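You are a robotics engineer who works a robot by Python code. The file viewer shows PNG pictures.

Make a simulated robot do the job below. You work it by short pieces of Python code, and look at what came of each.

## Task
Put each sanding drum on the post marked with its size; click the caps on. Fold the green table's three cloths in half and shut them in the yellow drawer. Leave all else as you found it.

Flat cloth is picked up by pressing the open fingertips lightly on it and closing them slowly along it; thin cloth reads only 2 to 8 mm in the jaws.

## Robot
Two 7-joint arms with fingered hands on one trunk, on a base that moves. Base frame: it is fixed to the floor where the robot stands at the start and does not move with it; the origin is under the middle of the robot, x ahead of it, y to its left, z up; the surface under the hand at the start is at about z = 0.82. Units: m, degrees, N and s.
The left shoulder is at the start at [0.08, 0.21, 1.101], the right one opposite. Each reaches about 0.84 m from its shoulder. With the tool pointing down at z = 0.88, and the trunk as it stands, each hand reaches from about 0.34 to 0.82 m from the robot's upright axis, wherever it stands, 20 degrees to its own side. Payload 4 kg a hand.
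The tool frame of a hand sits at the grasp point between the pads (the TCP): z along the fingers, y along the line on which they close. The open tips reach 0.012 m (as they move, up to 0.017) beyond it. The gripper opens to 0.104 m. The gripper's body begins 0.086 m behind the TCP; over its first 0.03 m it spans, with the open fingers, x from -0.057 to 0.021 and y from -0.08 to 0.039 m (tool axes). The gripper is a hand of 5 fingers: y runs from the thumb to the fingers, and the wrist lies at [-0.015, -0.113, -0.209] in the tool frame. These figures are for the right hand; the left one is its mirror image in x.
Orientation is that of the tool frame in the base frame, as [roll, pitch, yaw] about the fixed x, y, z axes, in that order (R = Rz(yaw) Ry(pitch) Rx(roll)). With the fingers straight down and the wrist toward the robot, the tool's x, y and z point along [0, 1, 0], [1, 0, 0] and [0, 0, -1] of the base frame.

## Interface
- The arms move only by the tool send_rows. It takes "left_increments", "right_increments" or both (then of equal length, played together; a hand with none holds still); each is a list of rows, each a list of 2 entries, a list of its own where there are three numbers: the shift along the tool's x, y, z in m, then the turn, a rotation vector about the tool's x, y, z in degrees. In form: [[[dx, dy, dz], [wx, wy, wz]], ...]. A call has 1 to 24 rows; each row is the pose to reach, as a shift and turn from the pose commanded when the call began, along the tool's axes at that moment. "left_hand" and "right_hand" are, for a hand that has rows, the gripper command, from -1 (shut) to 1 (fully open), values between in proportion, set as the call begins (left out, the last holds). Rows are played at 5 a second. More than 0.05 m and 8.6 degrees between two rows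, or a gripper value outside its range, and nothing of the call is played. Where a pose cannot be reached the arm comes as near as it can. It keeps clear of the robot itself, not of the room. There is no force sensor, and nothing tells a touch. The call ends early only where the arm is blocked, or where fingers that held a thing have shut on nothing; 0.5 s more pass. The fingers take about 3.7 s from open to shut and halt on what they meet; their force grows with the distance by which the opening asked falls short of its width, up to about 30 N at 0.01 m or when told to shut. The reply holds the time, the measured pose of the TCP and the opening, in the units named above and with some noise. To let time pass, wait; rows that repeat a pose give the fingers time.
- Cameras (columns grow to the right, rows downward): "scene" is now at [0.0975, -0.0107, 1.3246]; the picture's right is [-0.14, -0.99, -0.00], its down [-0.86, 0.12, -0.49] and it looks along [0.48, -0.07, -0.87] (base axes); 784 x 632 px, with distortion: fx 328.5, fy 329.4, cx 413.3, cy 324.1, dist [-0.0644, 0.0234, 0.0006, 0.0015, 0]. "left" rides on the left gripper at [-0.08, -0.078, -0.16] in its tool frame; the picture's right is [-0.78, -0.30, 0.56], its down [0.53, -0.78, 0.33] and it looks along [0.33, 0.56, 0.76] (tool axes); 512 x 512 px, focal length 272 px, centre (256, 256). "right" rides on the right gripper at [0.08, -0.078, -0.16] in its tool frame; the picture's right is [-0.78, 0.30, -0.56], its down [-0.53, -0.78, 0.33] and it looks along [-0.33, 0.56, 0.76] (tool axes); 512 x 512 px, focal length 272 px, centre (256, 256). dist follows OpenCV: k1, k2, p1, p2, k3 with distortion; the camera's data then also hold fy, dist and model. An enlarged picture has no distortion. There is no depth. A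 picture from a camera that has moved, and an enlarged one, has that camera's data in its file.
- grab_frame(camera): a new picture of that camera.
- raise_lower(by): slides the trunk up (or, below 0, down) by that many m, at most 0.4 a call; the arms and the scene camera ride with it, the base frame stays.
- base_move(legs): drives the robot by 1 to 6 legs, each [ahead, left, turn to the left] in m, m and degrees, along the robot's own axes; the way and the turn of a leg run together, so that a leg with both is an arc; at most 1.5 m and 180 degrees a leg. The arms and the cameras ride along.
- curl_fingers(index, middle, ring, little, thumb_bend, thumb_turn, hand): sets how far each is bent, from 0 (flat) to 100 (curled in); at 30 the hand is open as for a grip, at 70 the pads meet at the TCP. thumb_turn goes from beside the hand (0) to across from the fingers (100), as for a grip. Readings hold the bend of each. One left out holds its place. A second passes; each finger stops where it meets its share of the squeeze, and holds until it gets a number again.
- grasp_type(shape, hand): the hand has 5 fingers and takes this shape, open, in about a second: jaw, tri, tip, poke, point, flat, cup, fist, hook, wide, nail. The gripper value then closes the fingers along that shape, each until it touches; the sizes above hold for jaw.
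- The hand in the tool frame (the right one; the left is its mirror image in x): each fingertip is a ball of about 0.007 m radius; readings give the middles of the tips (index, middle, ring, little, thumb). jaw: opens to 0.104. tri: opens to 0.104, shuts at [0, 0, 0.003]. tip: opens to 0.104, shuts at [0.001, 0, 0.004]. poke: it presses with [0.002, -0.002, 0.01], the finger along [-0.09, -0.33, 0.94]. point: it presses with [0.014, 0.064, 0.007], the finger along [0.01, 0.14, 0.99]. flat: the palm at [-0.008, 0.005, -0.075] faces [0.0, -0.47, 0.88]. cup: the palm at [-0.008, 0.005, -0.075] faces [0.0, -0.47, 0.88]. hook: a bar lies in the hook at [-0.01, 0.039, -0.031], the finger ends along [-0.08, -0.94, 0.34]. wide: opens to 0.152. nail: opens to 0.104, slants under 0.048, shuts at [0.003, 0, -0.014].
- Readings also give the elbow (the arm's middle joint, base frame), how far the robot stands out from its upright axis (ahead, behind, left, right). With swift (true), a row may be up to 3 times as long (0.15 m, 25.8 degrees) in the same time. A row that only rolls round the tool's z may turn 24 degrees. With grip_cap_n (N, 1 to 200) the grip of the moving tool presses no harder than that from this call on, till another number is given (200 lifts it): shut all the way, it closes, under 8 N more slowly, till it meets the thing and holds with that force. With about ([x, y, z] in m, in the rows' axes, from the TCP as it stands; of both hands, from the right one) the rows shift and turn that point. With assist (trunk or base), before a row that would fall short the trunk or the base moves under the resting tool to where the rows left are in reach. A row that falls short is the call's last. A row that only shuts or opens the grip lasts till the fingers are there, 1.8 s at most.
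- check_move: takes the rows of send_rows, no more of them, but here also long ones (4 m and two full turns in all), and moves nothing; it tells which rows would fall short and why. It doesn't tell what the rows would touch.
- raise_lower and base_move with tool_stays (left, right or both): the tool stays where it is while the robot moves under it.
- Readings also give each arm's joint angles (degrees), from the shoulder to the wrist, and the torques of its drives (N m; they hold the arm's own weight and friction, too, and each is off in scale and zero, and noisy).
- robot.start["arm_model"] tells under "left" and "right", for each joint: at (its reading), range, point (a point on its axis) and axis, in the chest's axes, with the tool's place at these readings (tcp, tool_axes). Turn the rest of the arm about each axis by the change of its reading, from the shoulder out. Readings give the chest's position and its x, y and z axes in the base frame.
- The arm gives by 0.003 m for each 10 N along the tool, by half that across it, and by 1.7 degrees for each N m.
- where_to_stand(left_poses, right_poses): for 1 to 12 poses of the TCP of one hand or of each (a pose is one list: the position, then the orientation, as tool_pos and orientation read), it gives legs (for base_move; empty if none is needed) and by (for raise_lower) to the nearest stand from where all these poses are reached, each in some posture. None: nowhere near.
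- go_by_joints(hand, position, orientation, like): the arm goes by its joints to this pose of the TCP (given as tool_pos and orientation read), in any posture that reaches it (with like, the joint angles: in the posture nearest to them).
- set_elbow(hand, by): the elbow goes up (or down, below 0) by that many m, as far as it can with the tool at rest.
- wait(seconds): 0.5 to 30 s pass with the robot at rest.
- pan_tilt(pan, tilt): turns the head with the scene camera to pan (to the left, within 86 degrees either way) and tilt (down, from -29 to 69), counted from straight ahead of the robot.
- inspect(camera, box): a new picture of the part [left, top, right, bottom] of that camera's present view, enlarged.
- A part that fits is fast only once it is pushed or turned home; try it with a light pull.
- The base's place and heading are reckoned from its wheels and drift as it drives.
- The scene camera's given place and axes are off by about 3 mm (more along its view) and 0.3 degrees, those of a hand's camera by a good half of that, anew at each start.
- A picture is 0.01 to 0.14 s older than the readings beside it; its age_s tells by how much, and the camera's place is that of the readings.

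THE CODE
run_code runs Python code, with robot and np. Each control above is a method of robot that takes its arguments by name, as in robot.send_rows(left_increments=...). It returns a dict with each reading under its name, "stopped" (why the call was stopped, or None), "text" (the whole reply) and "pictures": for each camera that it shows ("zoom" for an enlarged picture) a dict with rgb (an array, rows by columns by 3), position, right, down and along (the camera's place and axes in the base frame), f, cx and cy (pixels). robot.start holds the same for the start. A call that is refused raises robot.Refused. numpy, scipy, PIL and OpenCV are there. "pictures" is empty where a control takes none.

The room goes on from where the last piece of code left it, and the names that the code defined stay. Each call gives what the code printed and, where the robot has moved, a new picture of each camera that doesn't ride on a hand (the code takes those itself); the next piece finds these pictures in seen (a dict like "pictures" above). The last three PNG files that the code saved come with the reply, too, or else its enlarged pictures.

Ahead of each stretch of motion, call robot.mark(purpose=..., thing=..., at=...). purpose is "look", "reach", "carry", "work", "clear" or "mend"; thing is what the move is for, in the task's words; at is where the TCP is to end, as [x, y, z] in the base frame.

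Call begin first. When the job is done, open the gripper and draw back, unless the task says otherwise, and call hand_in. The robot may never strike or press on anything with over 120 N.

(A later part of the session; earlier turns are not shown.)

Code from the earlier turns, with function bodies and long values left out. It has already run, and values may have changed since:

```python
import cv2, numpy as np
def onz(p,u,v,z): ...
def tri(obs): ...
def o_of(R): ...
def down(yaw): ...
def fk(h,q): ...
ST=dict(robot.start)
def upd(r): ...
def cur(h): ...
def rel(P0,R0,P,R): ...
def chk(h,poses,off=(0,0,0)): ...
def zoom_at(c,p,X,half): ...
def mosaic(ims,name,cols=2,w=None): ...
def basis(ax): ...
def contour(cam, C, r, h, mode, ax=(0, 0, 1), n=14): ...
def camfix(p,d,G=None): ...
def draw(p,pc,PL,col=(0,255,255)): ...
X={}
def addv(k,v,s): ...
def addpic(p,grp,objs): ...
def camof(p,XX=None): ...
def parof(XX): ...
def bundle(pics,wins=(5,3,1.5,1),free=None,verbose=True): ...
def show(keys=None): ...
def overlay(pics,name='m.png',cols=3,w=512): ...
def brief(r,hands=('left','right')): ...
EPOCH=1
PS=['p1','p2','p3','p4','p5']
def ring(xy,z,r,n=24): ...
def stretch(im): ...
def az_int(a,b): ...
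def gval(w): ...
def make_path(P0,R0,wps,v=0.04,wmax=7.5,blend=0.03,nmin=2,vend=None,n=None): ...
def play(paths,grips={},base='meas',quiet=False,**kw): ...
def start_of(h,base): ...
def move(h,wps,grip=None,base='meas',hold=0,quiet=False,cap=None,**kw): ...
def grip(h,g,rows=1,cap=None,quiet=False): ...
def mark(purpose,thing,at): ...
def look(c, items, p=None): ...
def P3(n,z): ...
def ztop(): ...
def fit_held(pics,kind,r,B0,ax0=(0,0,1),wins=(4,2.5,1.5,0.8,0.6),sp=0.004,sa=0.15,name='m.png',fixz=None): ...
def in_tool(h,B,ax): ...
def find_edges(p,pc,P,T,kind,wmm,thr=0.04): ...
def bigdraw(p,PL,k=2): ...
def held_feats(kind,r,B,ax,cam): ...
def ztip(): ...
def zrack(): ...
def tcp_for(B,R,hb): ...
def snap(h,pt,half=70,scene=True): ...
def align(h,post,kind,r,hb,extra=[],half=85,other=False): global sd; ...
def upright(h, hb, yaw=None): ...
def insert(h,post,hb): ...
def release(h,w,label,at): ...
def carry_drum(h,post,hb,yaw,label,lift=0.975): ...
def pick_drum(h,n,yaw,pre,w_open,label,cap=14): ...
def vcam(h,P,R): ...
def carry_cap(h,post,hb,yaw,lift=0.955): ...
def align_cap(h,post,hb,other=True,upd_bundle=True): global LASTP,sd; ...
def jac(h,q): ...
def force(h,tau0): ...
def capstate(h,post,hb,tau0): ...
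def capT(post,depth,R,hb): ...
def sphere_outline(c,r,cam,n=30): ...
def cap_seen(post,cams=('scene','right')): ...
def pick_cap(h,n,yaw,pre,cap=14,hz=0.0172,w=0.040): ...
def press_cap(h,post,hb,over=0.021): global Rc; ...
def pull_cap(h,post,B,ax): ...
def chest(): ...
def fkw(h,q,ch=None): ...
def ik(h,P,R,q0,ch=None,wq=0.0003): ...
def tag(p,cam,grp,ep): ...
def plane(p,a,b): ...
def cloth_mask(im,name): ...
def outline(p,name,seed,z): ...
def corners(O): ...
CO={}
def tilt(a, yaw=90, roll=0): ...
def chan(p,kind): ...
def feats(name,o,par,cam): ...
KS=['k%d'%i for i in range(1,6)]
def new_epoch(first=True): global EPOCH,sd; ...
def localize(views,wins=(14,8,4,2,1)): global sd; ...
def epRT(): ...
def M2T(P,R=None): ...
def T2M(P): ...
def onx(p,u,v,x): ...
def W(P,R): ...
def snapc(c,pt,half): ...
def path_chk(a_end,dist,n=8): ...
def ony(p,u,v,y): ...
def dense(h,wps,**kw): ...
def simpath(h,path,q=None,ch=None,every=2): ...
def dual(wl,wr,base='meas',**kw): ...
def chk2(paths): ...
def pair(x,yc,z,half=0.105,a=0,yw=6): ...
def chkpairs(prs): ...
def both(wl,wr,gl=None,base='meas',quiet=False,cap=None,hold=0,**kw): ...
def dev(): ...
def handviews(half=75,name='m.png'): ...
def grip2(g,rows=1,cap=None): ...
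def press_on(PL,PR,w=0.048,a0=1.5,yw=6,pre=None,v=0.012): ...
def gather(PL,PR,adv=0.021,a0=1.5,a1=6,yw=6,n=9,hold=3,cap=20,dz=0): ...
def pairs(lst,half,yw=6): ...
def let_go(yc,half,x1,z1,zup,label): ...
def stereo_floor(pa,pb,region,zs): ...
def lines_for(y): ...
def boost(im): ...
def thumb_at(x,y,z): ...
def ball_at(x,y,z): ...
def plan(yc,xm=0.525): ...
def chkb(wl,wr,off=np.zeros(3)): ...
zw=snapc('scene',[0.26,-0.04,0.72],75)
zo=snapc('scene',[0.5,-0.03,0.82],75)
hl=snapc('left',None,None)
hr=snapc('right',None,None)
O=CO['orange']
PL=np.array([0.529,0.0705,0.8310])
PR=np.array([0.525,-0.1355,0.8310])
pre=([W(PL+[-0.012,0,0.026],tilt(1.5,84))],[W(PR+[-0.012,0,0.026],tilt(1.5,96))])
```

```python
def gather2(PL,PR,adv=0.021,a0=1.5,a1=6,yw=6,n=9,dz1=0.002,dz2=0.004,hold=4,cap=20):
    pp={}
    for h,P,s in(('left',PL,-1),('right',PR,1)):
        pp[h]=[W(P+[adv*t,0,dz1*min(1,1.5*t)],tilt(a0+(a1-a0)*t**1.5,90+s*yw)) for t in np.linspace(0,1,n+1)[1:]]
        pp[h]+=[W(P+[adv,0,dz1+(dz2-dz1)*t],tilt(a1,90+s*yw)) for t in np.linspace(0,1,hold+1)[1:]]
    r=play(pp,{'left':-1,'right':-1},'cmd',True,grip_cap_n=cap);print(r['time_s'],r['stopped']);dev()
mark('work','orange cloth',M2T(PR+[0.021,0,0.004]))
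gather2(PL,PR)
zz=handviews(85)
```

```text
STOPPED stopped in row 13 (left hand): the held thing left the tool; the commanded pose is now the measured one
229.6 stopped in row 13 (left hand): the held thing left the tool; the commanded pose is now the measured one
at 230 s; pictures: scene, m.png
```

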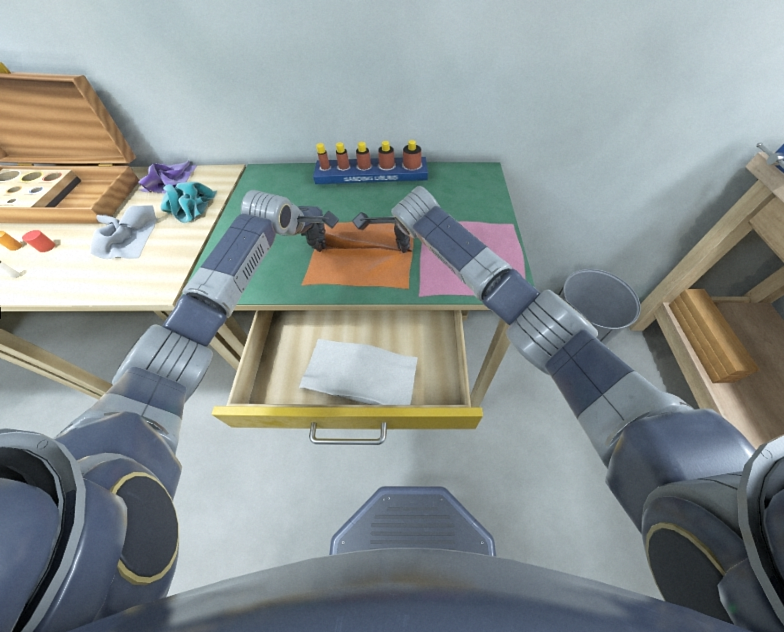

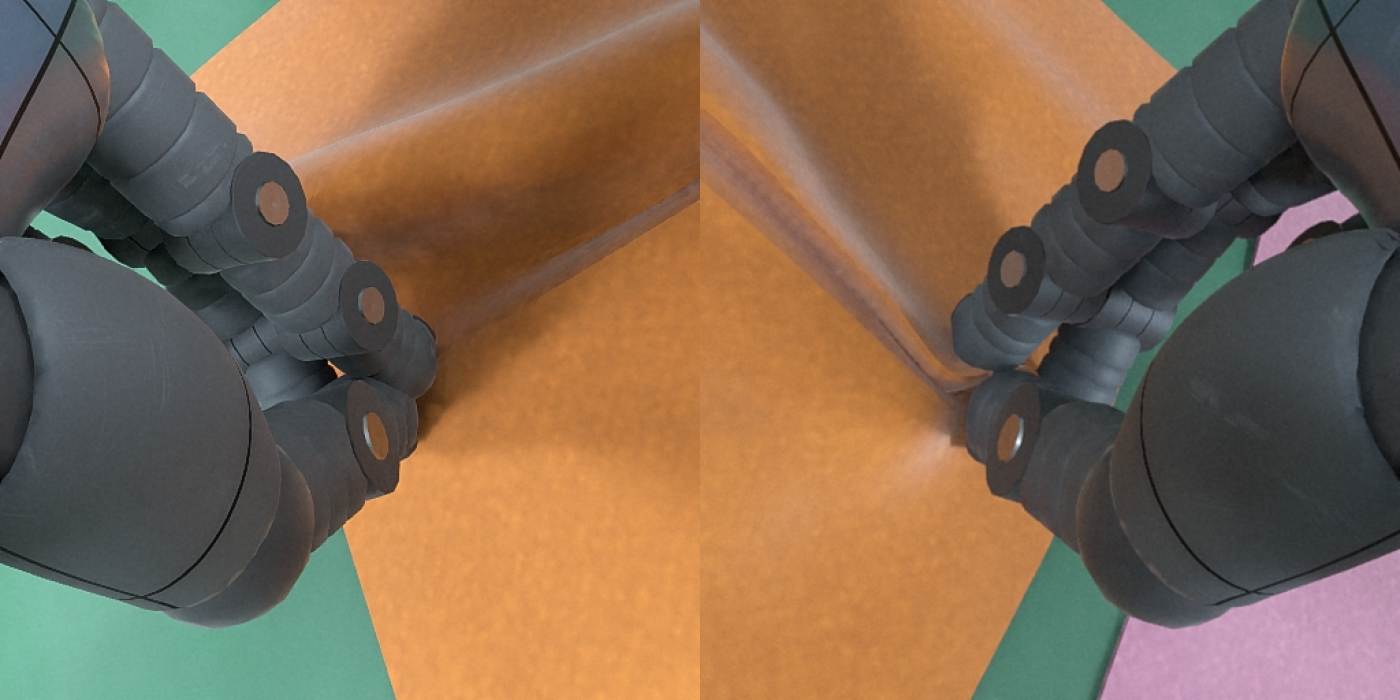

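```python
for h in('left','right'): print(h,T2M(cur(h)[0]),ST[h+'_orientation'],ST[h+'_grip_width'],ST[h+'_fingertips'],ST[h+'_bend'])
zo=snapc('scene',[0.53,-0.03,0.82],62);mosaic([zo],'m1.png',1,1200)
hl=snapc('left',None,None);hr=snapc('right',None,None)
za=snapc('right',[0.56,0.07,0.825],60);zb=snapc('left',[0.55,-0.135,0.825],60)
mosaic([hl,hr,zb,za],'m.png',2,780)
```

```text
left [0.5502 0.071  0.8349] [174.3, 0.1, 83.9] 0.0 [[-0.0072, -0.0061, 0.0017], [0.0097, -0.0073, 0.0], [0.0253, -0.0069, -0.0635], [0.0358, -0.007, -0.0685], [0.0004, -0.0114, 0.0003]] [72.0, 74.0, 100.0, 100.0, 64.0, 100.0]
right [ 0.5464 -0.1354  0.8348] [174.2, 0.1, 95.7] 0.0 [[0.0099, -0.0034, 0.0015], [-0.0087, -0.0041, 0.0025], [-0.0258, -0.0064, -0.0622], [-0.0357, -0.0078, -0.068], [0.001, -0.0151, 0.0009]] [72.0, 73.0, 100.0, 100.0, 62.0, 100.0]
at 230 s; pictures: m1.png, m.png
```

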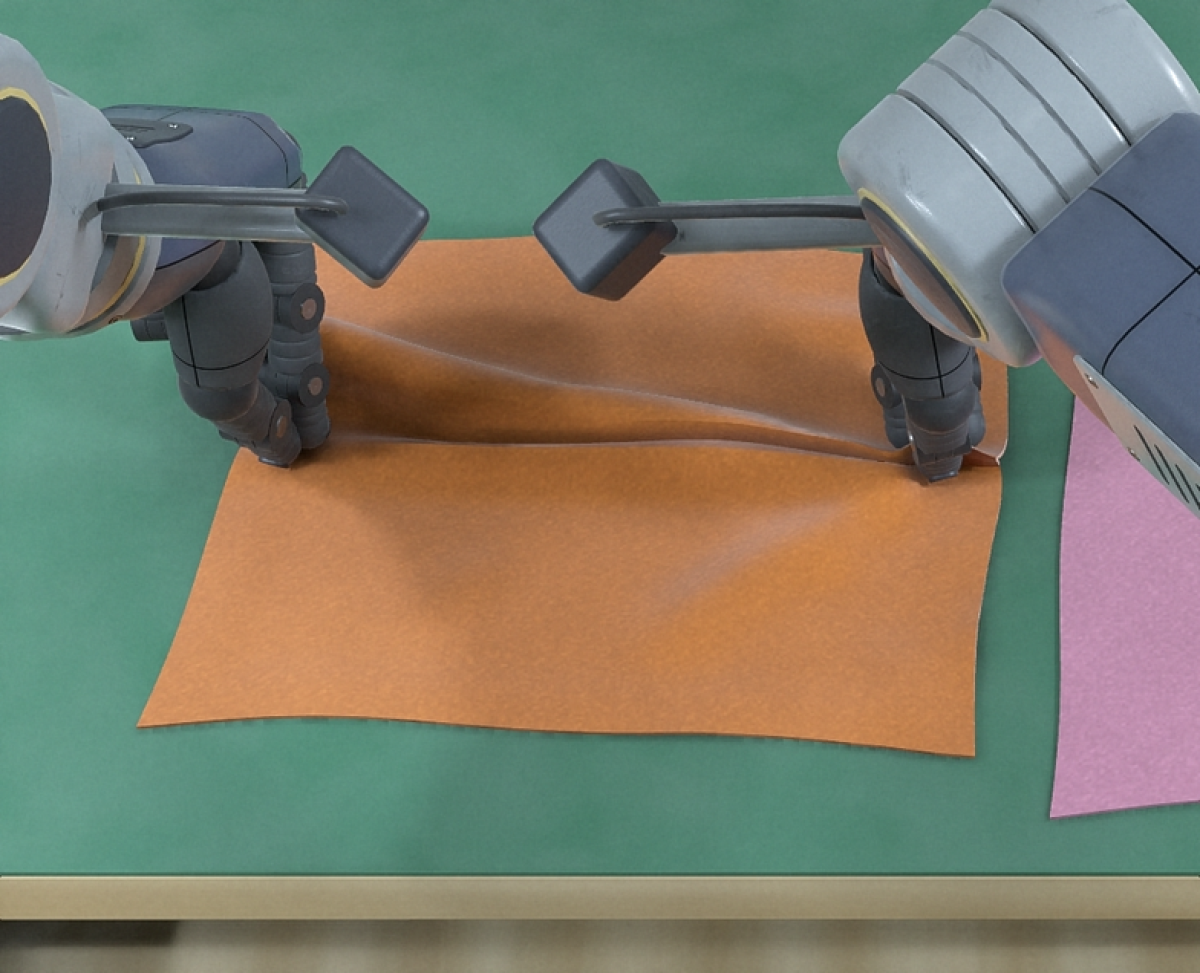

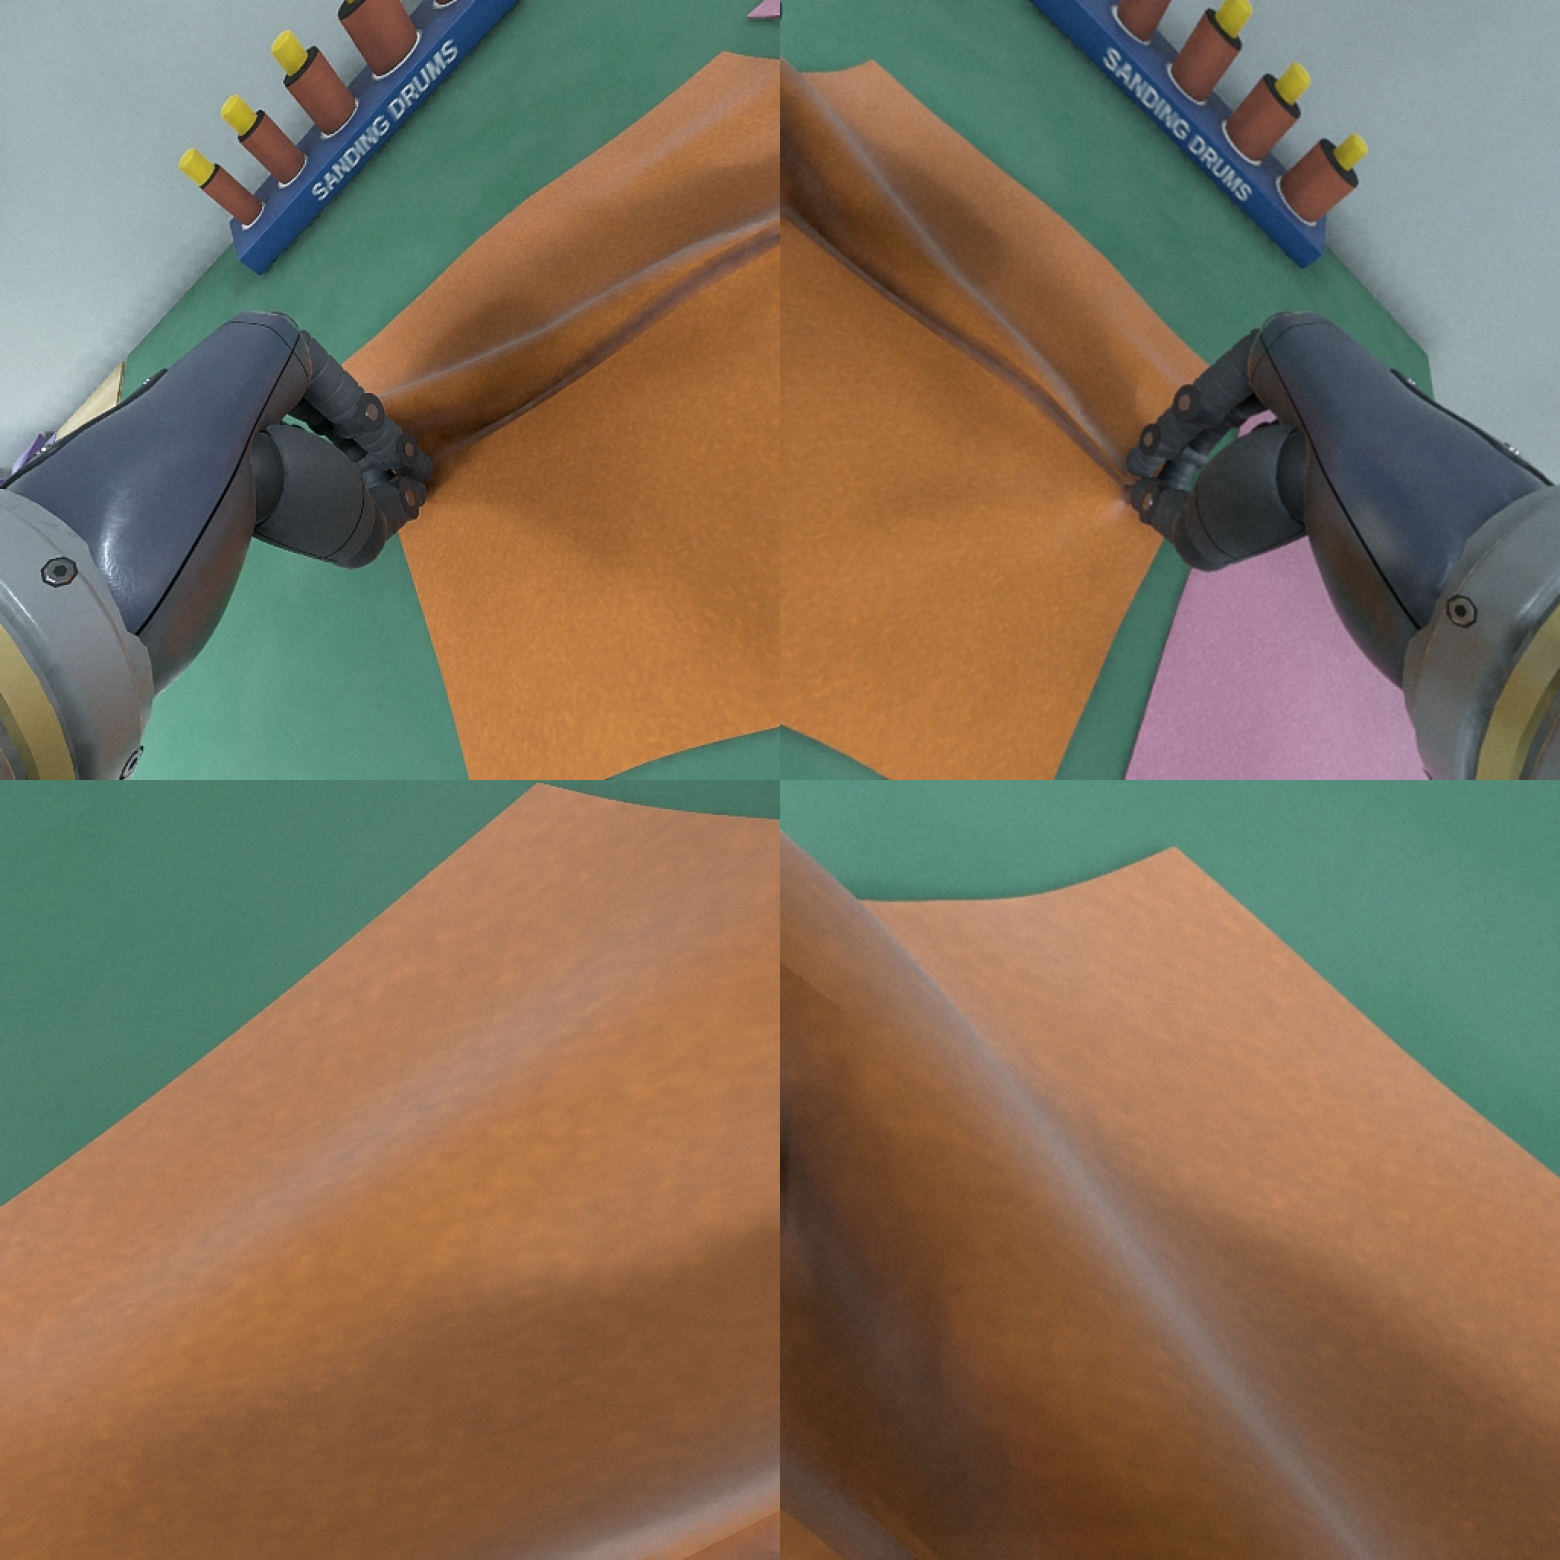

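```python
k=784/1200
for n,(u,v) in dict(nl=(137,727),nr=(975,756),ridgeR=(998,466),pnl=(1050,818)).items(): print(n,onz(camof(zo),u*k,v*k,0.8222))
k=512/780
print('fr',onz(camof(hl),724*k,51*k,0.8222),'fl',onz(camof(hr),(874-780)*k,61*k,0.8222))
zr=snapc('scene',[0.54,-0.14,0.825],20);zl=snapc('scene',[0.55,0.07,0.825],22);z3=snapc('right',[0.537,-0.135,0.825],36);z4=snapc('left',[0.54,0.07,0.825],36)
mosaic([zl,zr,z4,z3],'m.png',2,760)
```

```text
nl [0.4263 0.1007 0.8222]
nr [ 0.416  -0.1482  0.8222]
ridgeR [ 0.5364 -0.1546  0.8222]
pnl [ 0.3929 -0.1702  0.8222]
fr [ 0.6357 -0.1588  0.8222] fl [0.6454 0.0906 0.8222]
at 230 s; pictures: m.png
```

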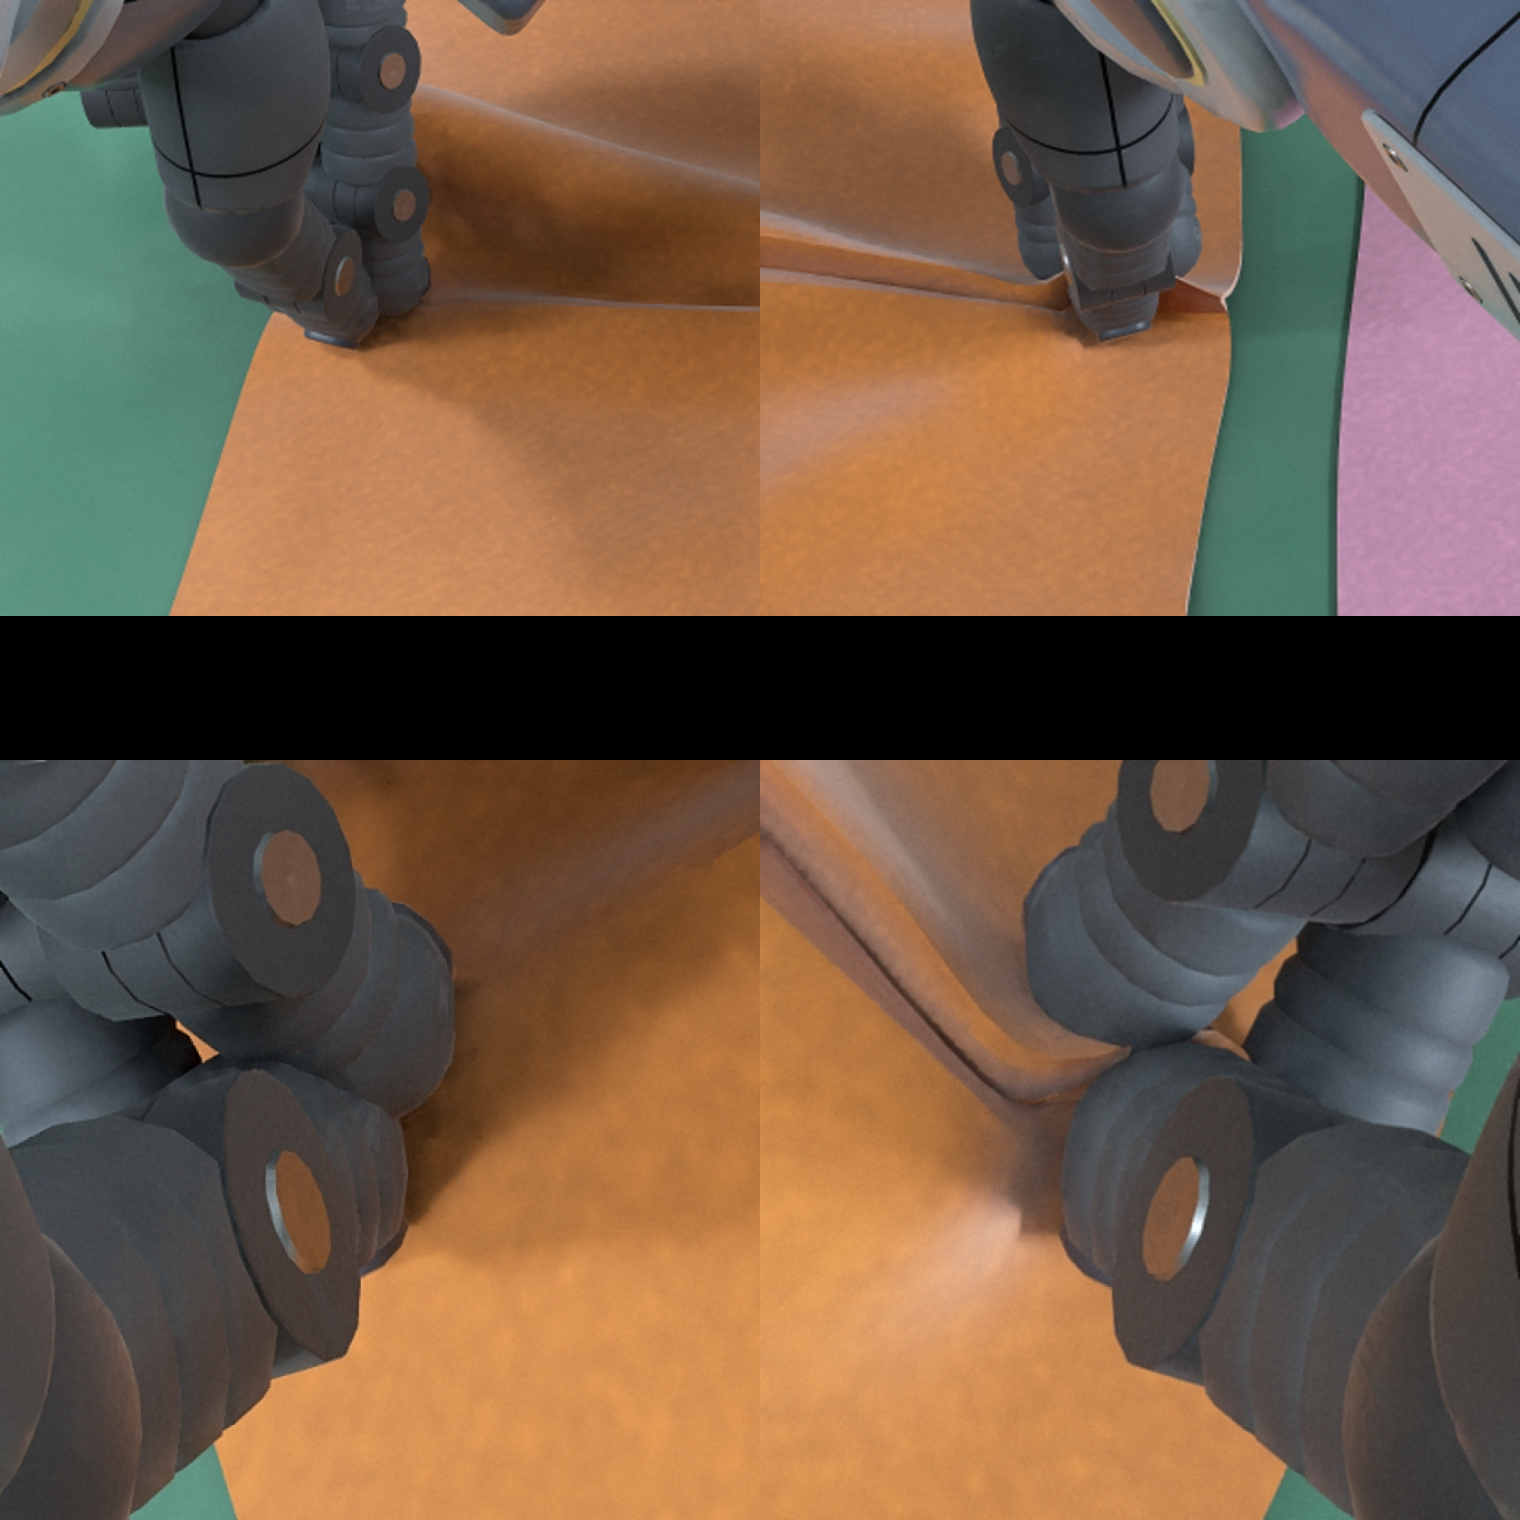

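```python
PL=np.array([0.529,0.0705,0.8305])
ts=np.linspace(0,1,10)[1:]
pl=[W([0.550-0.021*t,0.0707,0.8328+0.0018*t],tilt(6-1.0*t,84)) for t in ts]
pl+=[W([0.529,0.0705,z],tilt(a,84)) for z,a in[(0.8335,3.7),(0.8318,2.3),(0.8305,1.2)]]
mark('mend','orange cloth',pl[-1][0])
r=play({'left':pl},{'left':gval(0.048)},'meas',True);print(r['stopped']);dev()
zo=snapc('scene',[0.53,-0.03,0.82],62);z4=snapc('left',[0.53,0.07,0.825],85);mosaic([zo,z4],'m.png',2,800)
```

```text
None
  left model pos [0.5296 0.0703 0.8336] cmd-meas [-0.6051  0.2091 -3.1   ] w 0.0486 tips [[-0.009, 0.0312, 0.0033], [0.0096, 0.0312, 0.0045], [0.0001, -0.0331, 0.0027]] F [-0.1 -0.6 -4.4]
at 232 s; pictures: scene, m.png
```

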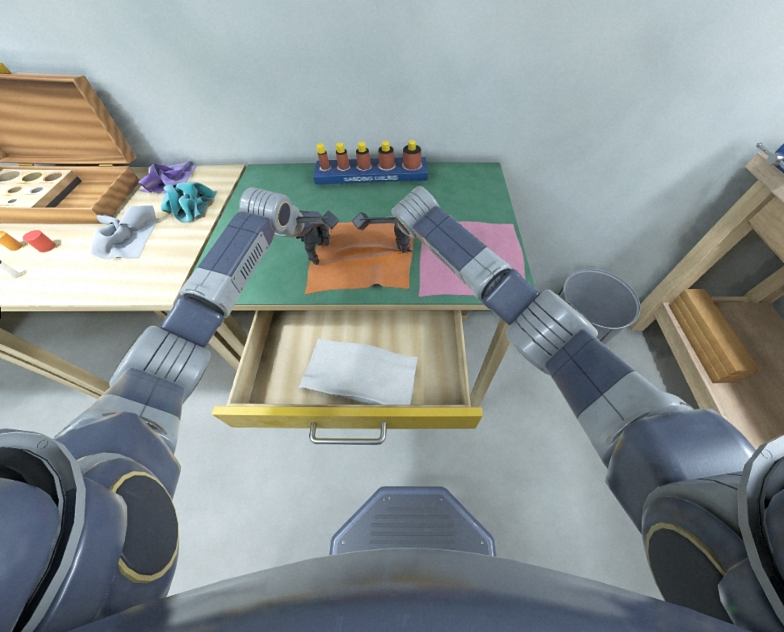

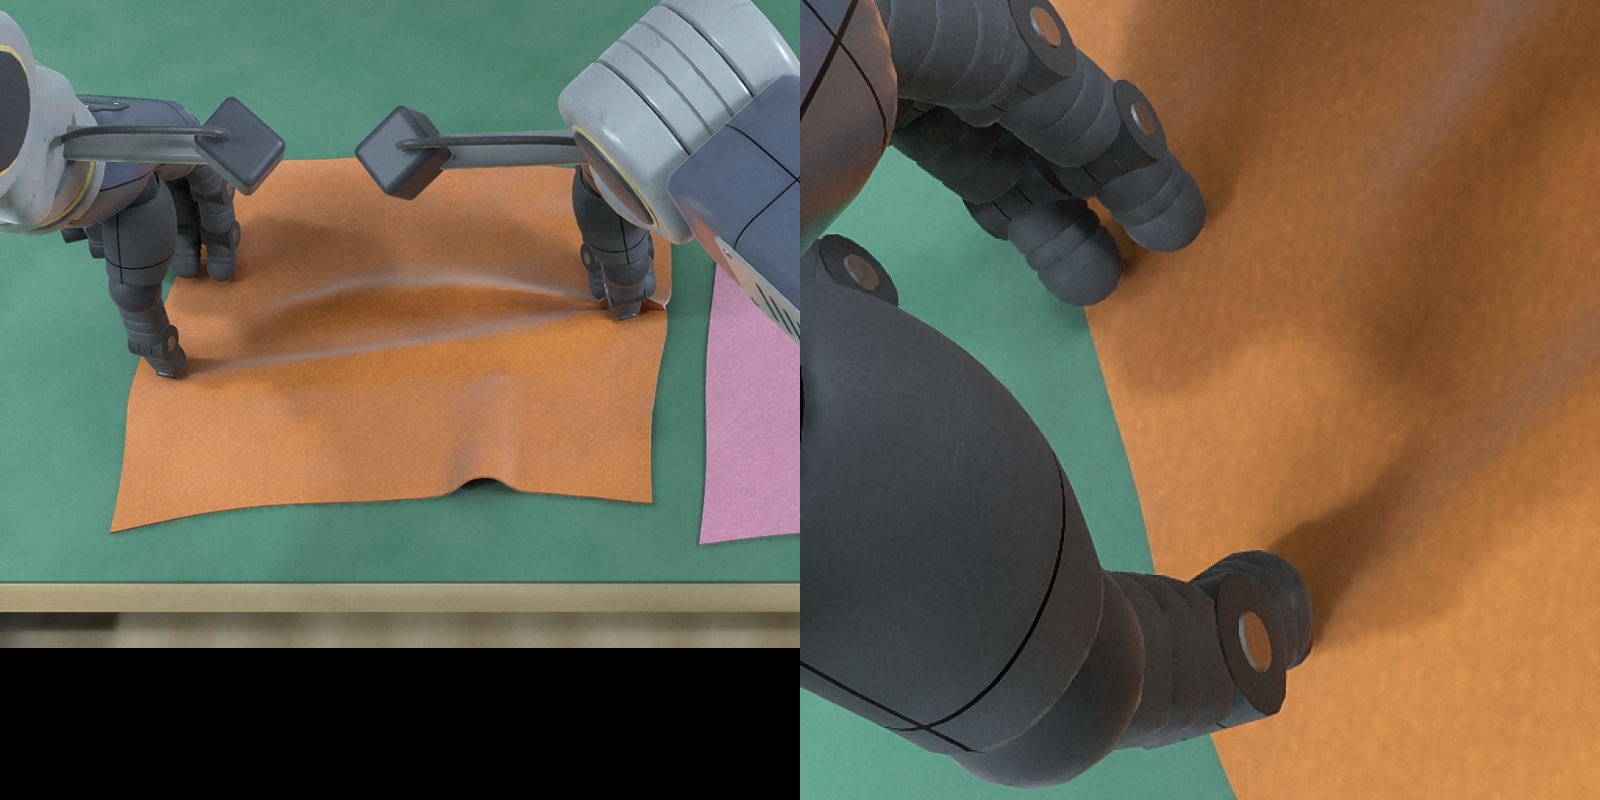

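```python
k=784/800
for n,(u,v) in dict(nl=(110,533),nr=(652,502),e1=(128,410),e2=(170,295)).items(): print(n,onz(camof(zo),u*k,v*k,0.8222))
k=512/800
for u,v in[(1087,310),(1120,440),(1155,570),(1210,735)]: print(onz(camof(z4),(u-800)*k,v*k,0.8222))
P,R=cur('left');print([T2M(P+R@np.array(t)) for t in ST['left_fingertips']])
```

```text
nl [0.3988 0.0873 0.8222]
nr [ 0.4171 -0.1494  0.8222]
e1 [0.4712 0.0924 0.8222]
e2 [0.5464 0.0856 0.8222]
[0.5576 0.0824 0.8222]
[0.5338 0.0864 0.8222]
[0.5125 0.0896 0.8222]
[0.4879 0.0917 0.8222]
[array([0.5597, 0.0579, 0.8309]), array([0.5618, 0.0764, 0.8298]), array([0.5241, 0.0944, 0.8879]), array([0.5244, 0.1078, 0.8954]), array([0.4968, 0.074 , 0.8302])]
at 232 s; pictures: none, as the robot has not moved
```

```python
ts=np.linspace(0,1,10)[1:]
pl=[W(PL+[0.019*t,0,0],tilt(1.2+2.3*t**1.5,84)) for t in ts]
pl+=[pl[-1]]*1
mark('work','orange cloth',pl[-1][0])
r=play({'left':pl},{'left':-1},'cmd',True,grip_cap_n=20);print(r['stopped']);dev()
zo=snapc('scene',[0.53,-0.03,0.82],62);z4=snapc('left',[0.54,0.07,0.825],60);mosaic([zo,z4],'m.png',2,800)
```

```text
None
  left model pos [0.5459 0.0698 0.8341] cmd-meas [ 2.0946  0.7083 -3.6   ] w 0.0203 tips [[-0.008, -0.0016, 0.0037], [0.0092, -0.0008, 0.0033], [-0.0009, -0.0429, 0.0021]] F [ 7.4 -0.2 -6.5]
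at 236 s; pictures: scene, m.png
```

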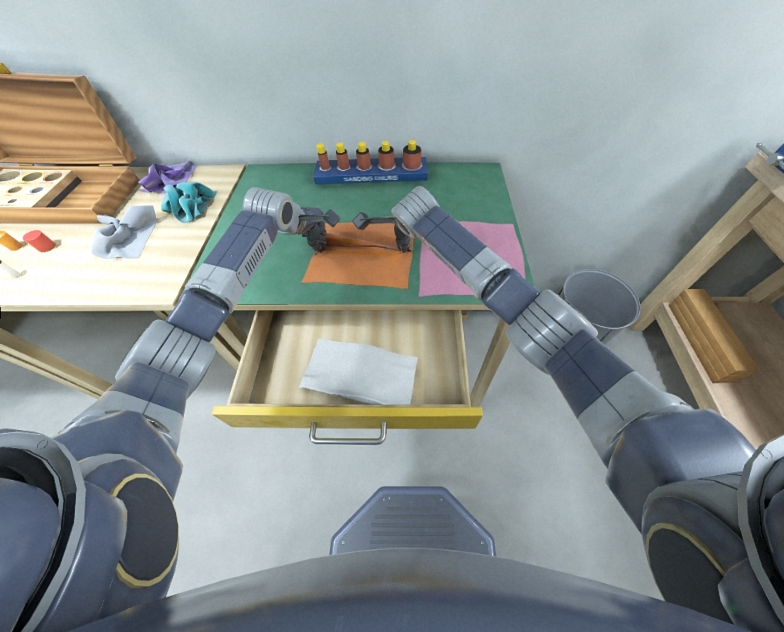

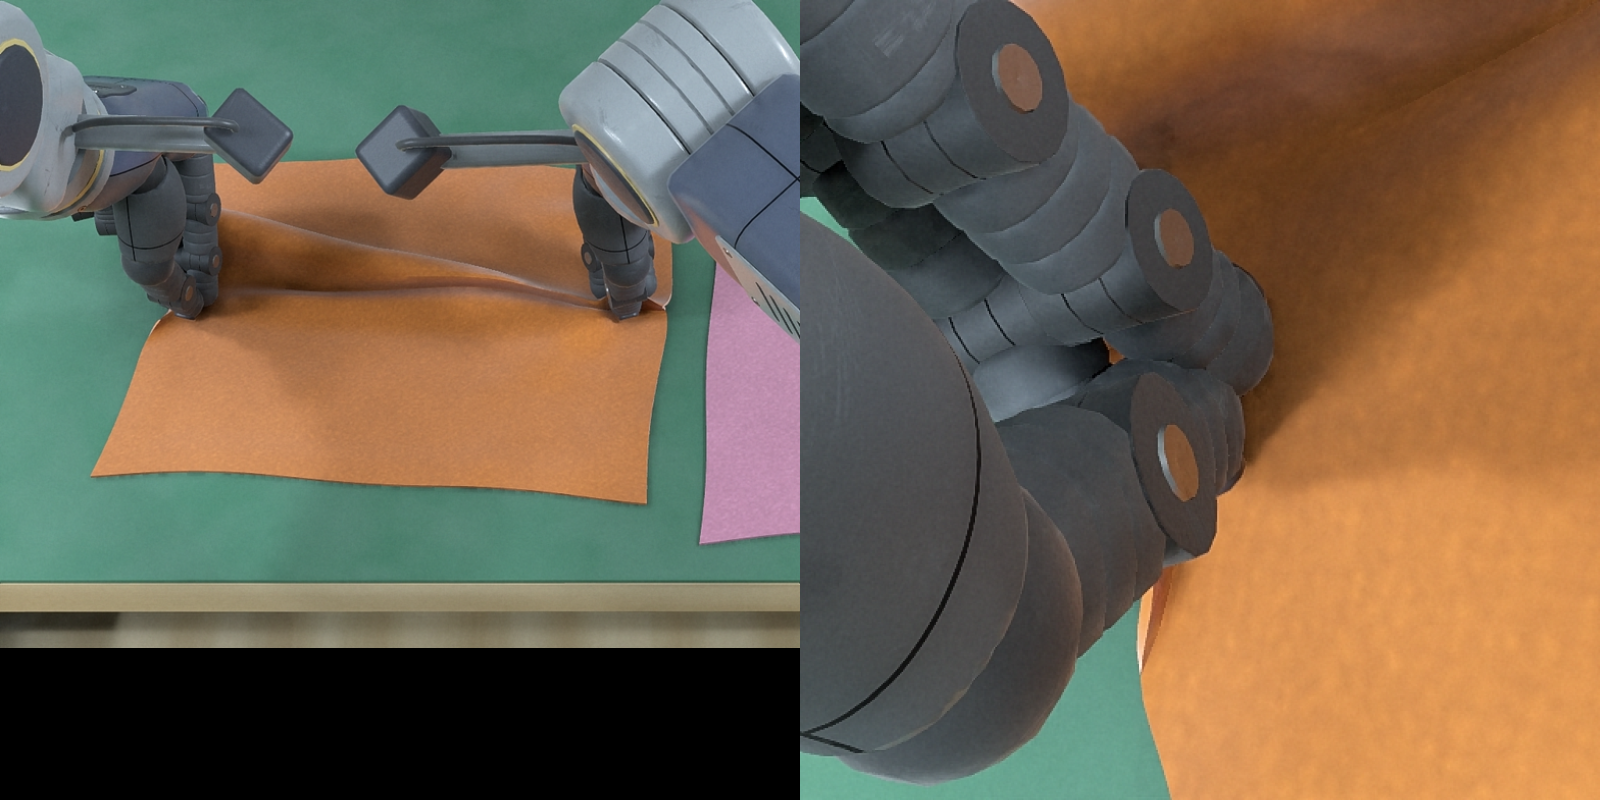

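```python
r=robot.grab_frame(camera='left');print([k for k in r if k not in('pictures','text')]);print(r['text'][:1800])
zl=snapc('scene',[0.54,0.07,0.825],20);z3=snapc('right',[0.55,0.05,0.825],45);z4=snapc('left',[0.54,0.07,0.825],36)
mosaic([zl,z4],'m.png',2,780)
```

```text
['stopped', 'taken']
taken
at 236 s; pictures: m.png
```

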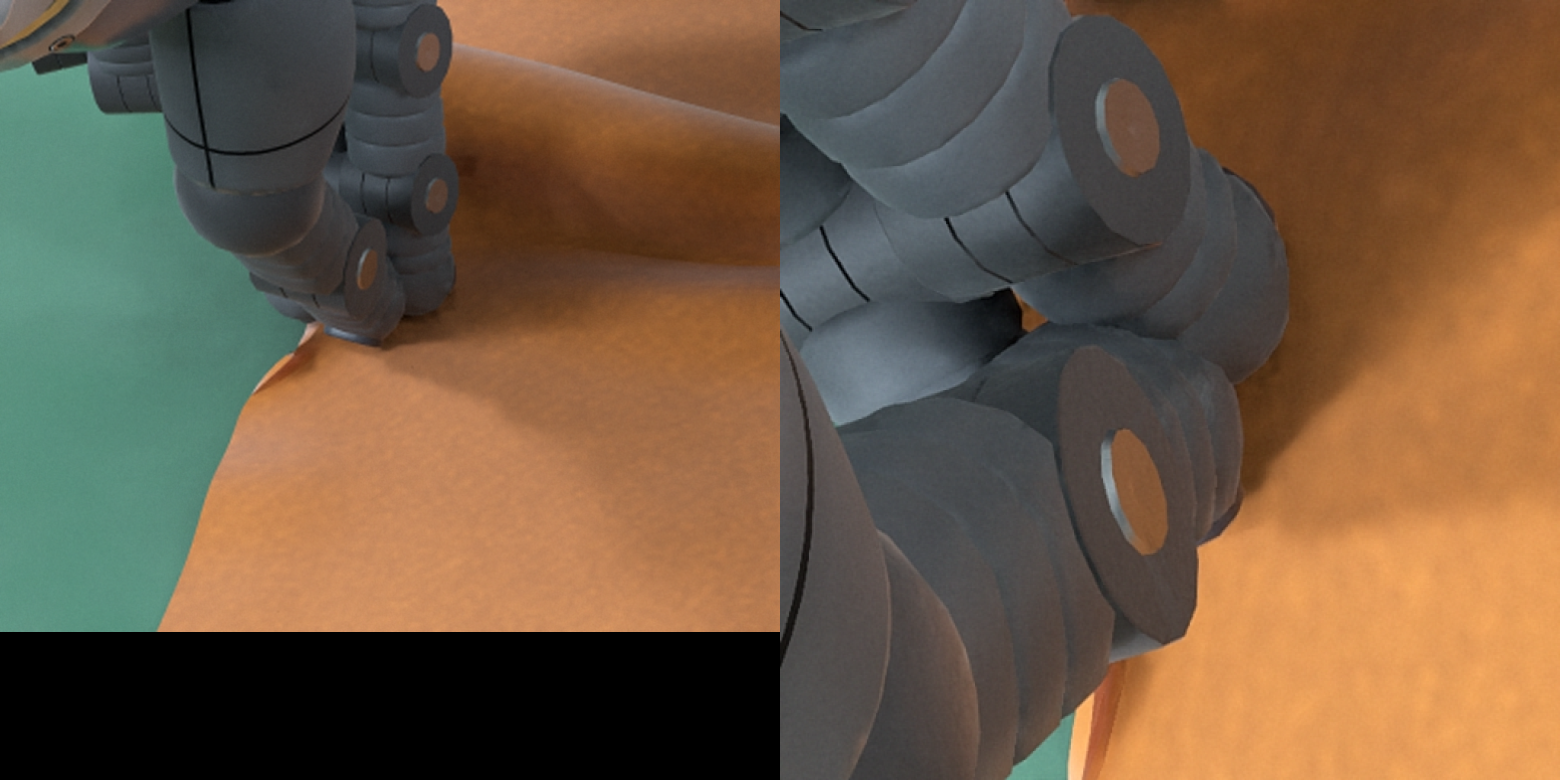

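```python
w=[W([0.543,0.069,0.850],tilt(4,84)),W([0.552,0.062,0.872],tilt(3,84))]
mark('mend','orange cloth',w[-1][0])
r=move('left',w,grip=gval(0.038),base='cmd',v=0.012,blend=0.008);dev()
zo=snapc('scene',[0.53,-0.03,0.82],62);z4=snapc('left',[0.56,0.07,0.825],85);hr=snapc('right',None,None);zl=snapc('scene',[0.55,0.07,0.825],26);mosaic([zo,z4,zl,hr],'m.png',2,780)
```

```text
t 238.1 stopped None
  left [0.551, 0.0617, 0.8715] [176.9, -0.2, 83.5] w 0.0369 elb [0.144, 0.181, 1.02] q [25.1, 62.5, -53.2, 52.6, 38.9, -58.3, 10.2]
  left model pos [0.5511 0.0606 0.8715] cmd-meas [0.9494 1.3872 0.5   ] w 0.0369 tips [[-0.0092, 0.0263, 0.0046], [0.0095, 0.0263, 0.0039], [0.0001, -0.027, 0.0027]] F [-0.4 -0.4  1.2]
at 238 s; pictures: scene, m.png
```

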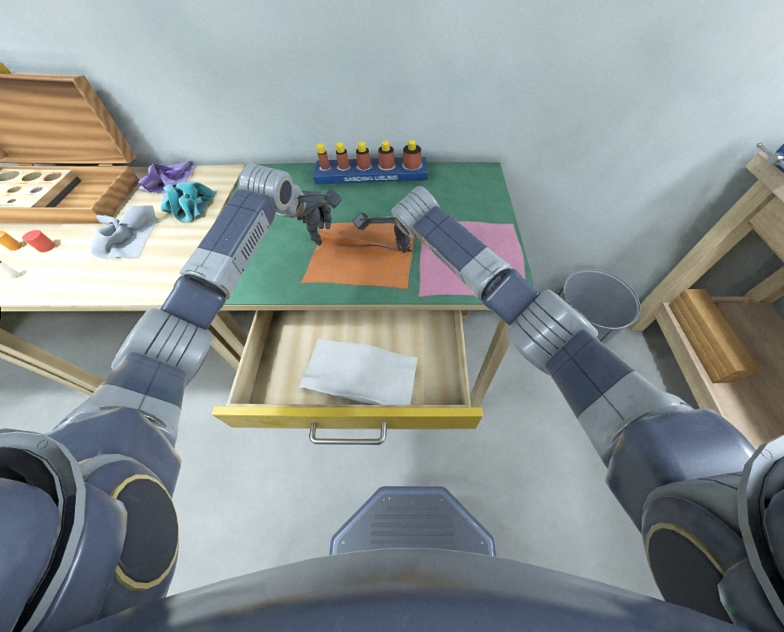

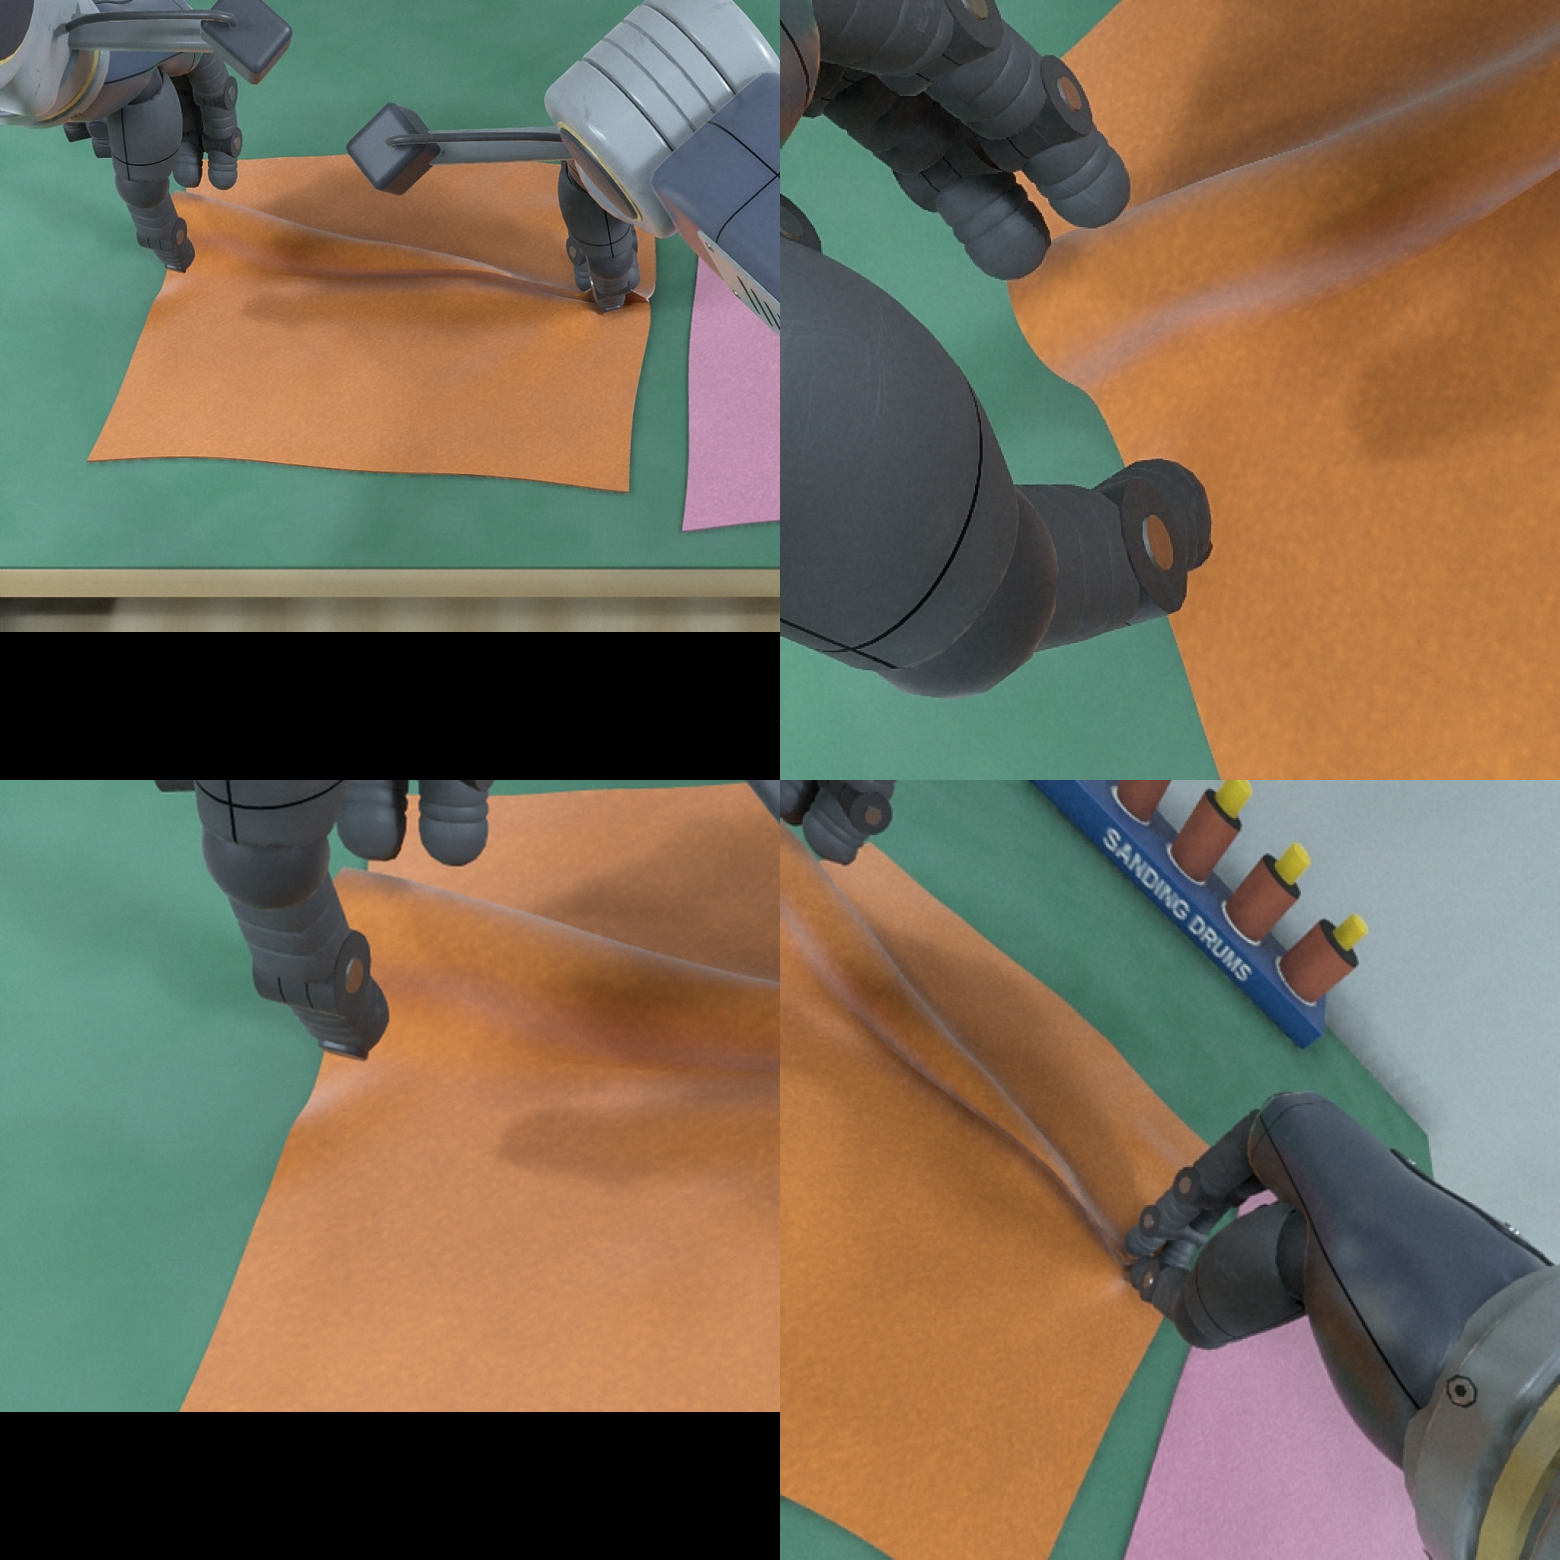

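```python
k=784/780;kh=512/780
print('nl',onz(camof(zo),87*k,462*k,0.8222))
print('crest end',tri([(camof(zl),345*k,(870-780)*k),(camof(z4),(1008-780)*kh,272*kh)]))
for u,v in[(180,1410),(240,1260),(290,1130),(318,1075)]: print('sc',onz(camof(zl),u*k,(v-780)*k,0.8222))
for u,v in[(1220,778),(1168,618),(1125,468),(1095,400),(1060,378),(1030,345),(1012,300)]: print('lc',onz(camof(z4),(u-780)*kh,v*kh,0.8222),ony(camof(z4),(u-780)*kh,v*kh,0.088))
print('crest sc', [ony(camof(zl),u*k,(v-780)*k,y) for u,v,y in[(345,870,0.088),(345,870,0.092)]])
print('fl',onz(camof(hr),(872-780)*kh,(838-780)*kh,0.8222), onz(camof(zl),368*k,(860-780)*k,0.8222))
```

```text
nl [0.4328 0.1029 0.8222]
crest end (array([0.5876, 0.0807, 0.8469]), [0.0005392752897316749, 0.0005392752897318835])
sc [0.4565 0.0988 0.8222]
sc [0.4977 0.0941 0.8222]
sc [0.5354 0.0903 0.8222]
sc [0.552  0.0871 0.8222]
lc [0.4994 0.0923 0.8222] [0.4977 0.088  0.8309]
lc [0.5254 0.0896 0.8222] [0.5243 0.088  0.8256]
lc [0.5529 0.0856 0.8222] [0.5553 0.088  0.817 ]
lc [0.5681 0.0856 0.8222] [0.5708 0.088  0.8171]
lc [0.5767 0.0908 0.8222] [0.5734 0.088  0.8279]
lc [0.5872 0.0942 0.8222] [0.5794 0.088  0.8344]
lc [0.5988 0.094  0.8222] [0.5906 0.088  0.8341]
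crest sc [array([0.6065, 0.088 , 0.8312]), array([0.6174, 0.092 , 0.822 ])]
fl [0.646  0.0921 0.8222] [0.6205 0.0873 0.8222]
at 238 s; pictures: none, as the robot has not moved
```

```python
PL=np.array([0.5655,0.0615,0.8322])
w=[W(PL+[0.004,0,0.030],tilt(1.5,84)),W(PL+[0.003,0,0.014],tilt(1,84)),W(PL,tilt(0.8,84))]
mark('mend','orange cloth',w[-1][0])
r=move('left',w,v=0.009,blend=0.008,quiet=True);print(r['stopped']);dev()
zo=snapc('scene',[0.53,-0.03,0.82],62);z4=snapc('left',[0.565,0.07,0.825],85);hr=snapc('right',None,None);zl=snapc('scene',[0.56,0.07,0.825],26);mosaic([zo,z4,zl,hr],'m.png',2,780)
```

```text
None
  left model pos [0.566  0.0613 0.8339] cmd-meas [-0.4534  0.2156 -1.7   ] w 0.0372 tips [[-0.0092, 0.0263, 0.0046], [0.0095, 0.0263, 0.0039], [0.0001, -0.027, 0.0027]] F [ 1.9 -0.7 -1.1]
at 240 s; pictures: scene, m.png
```

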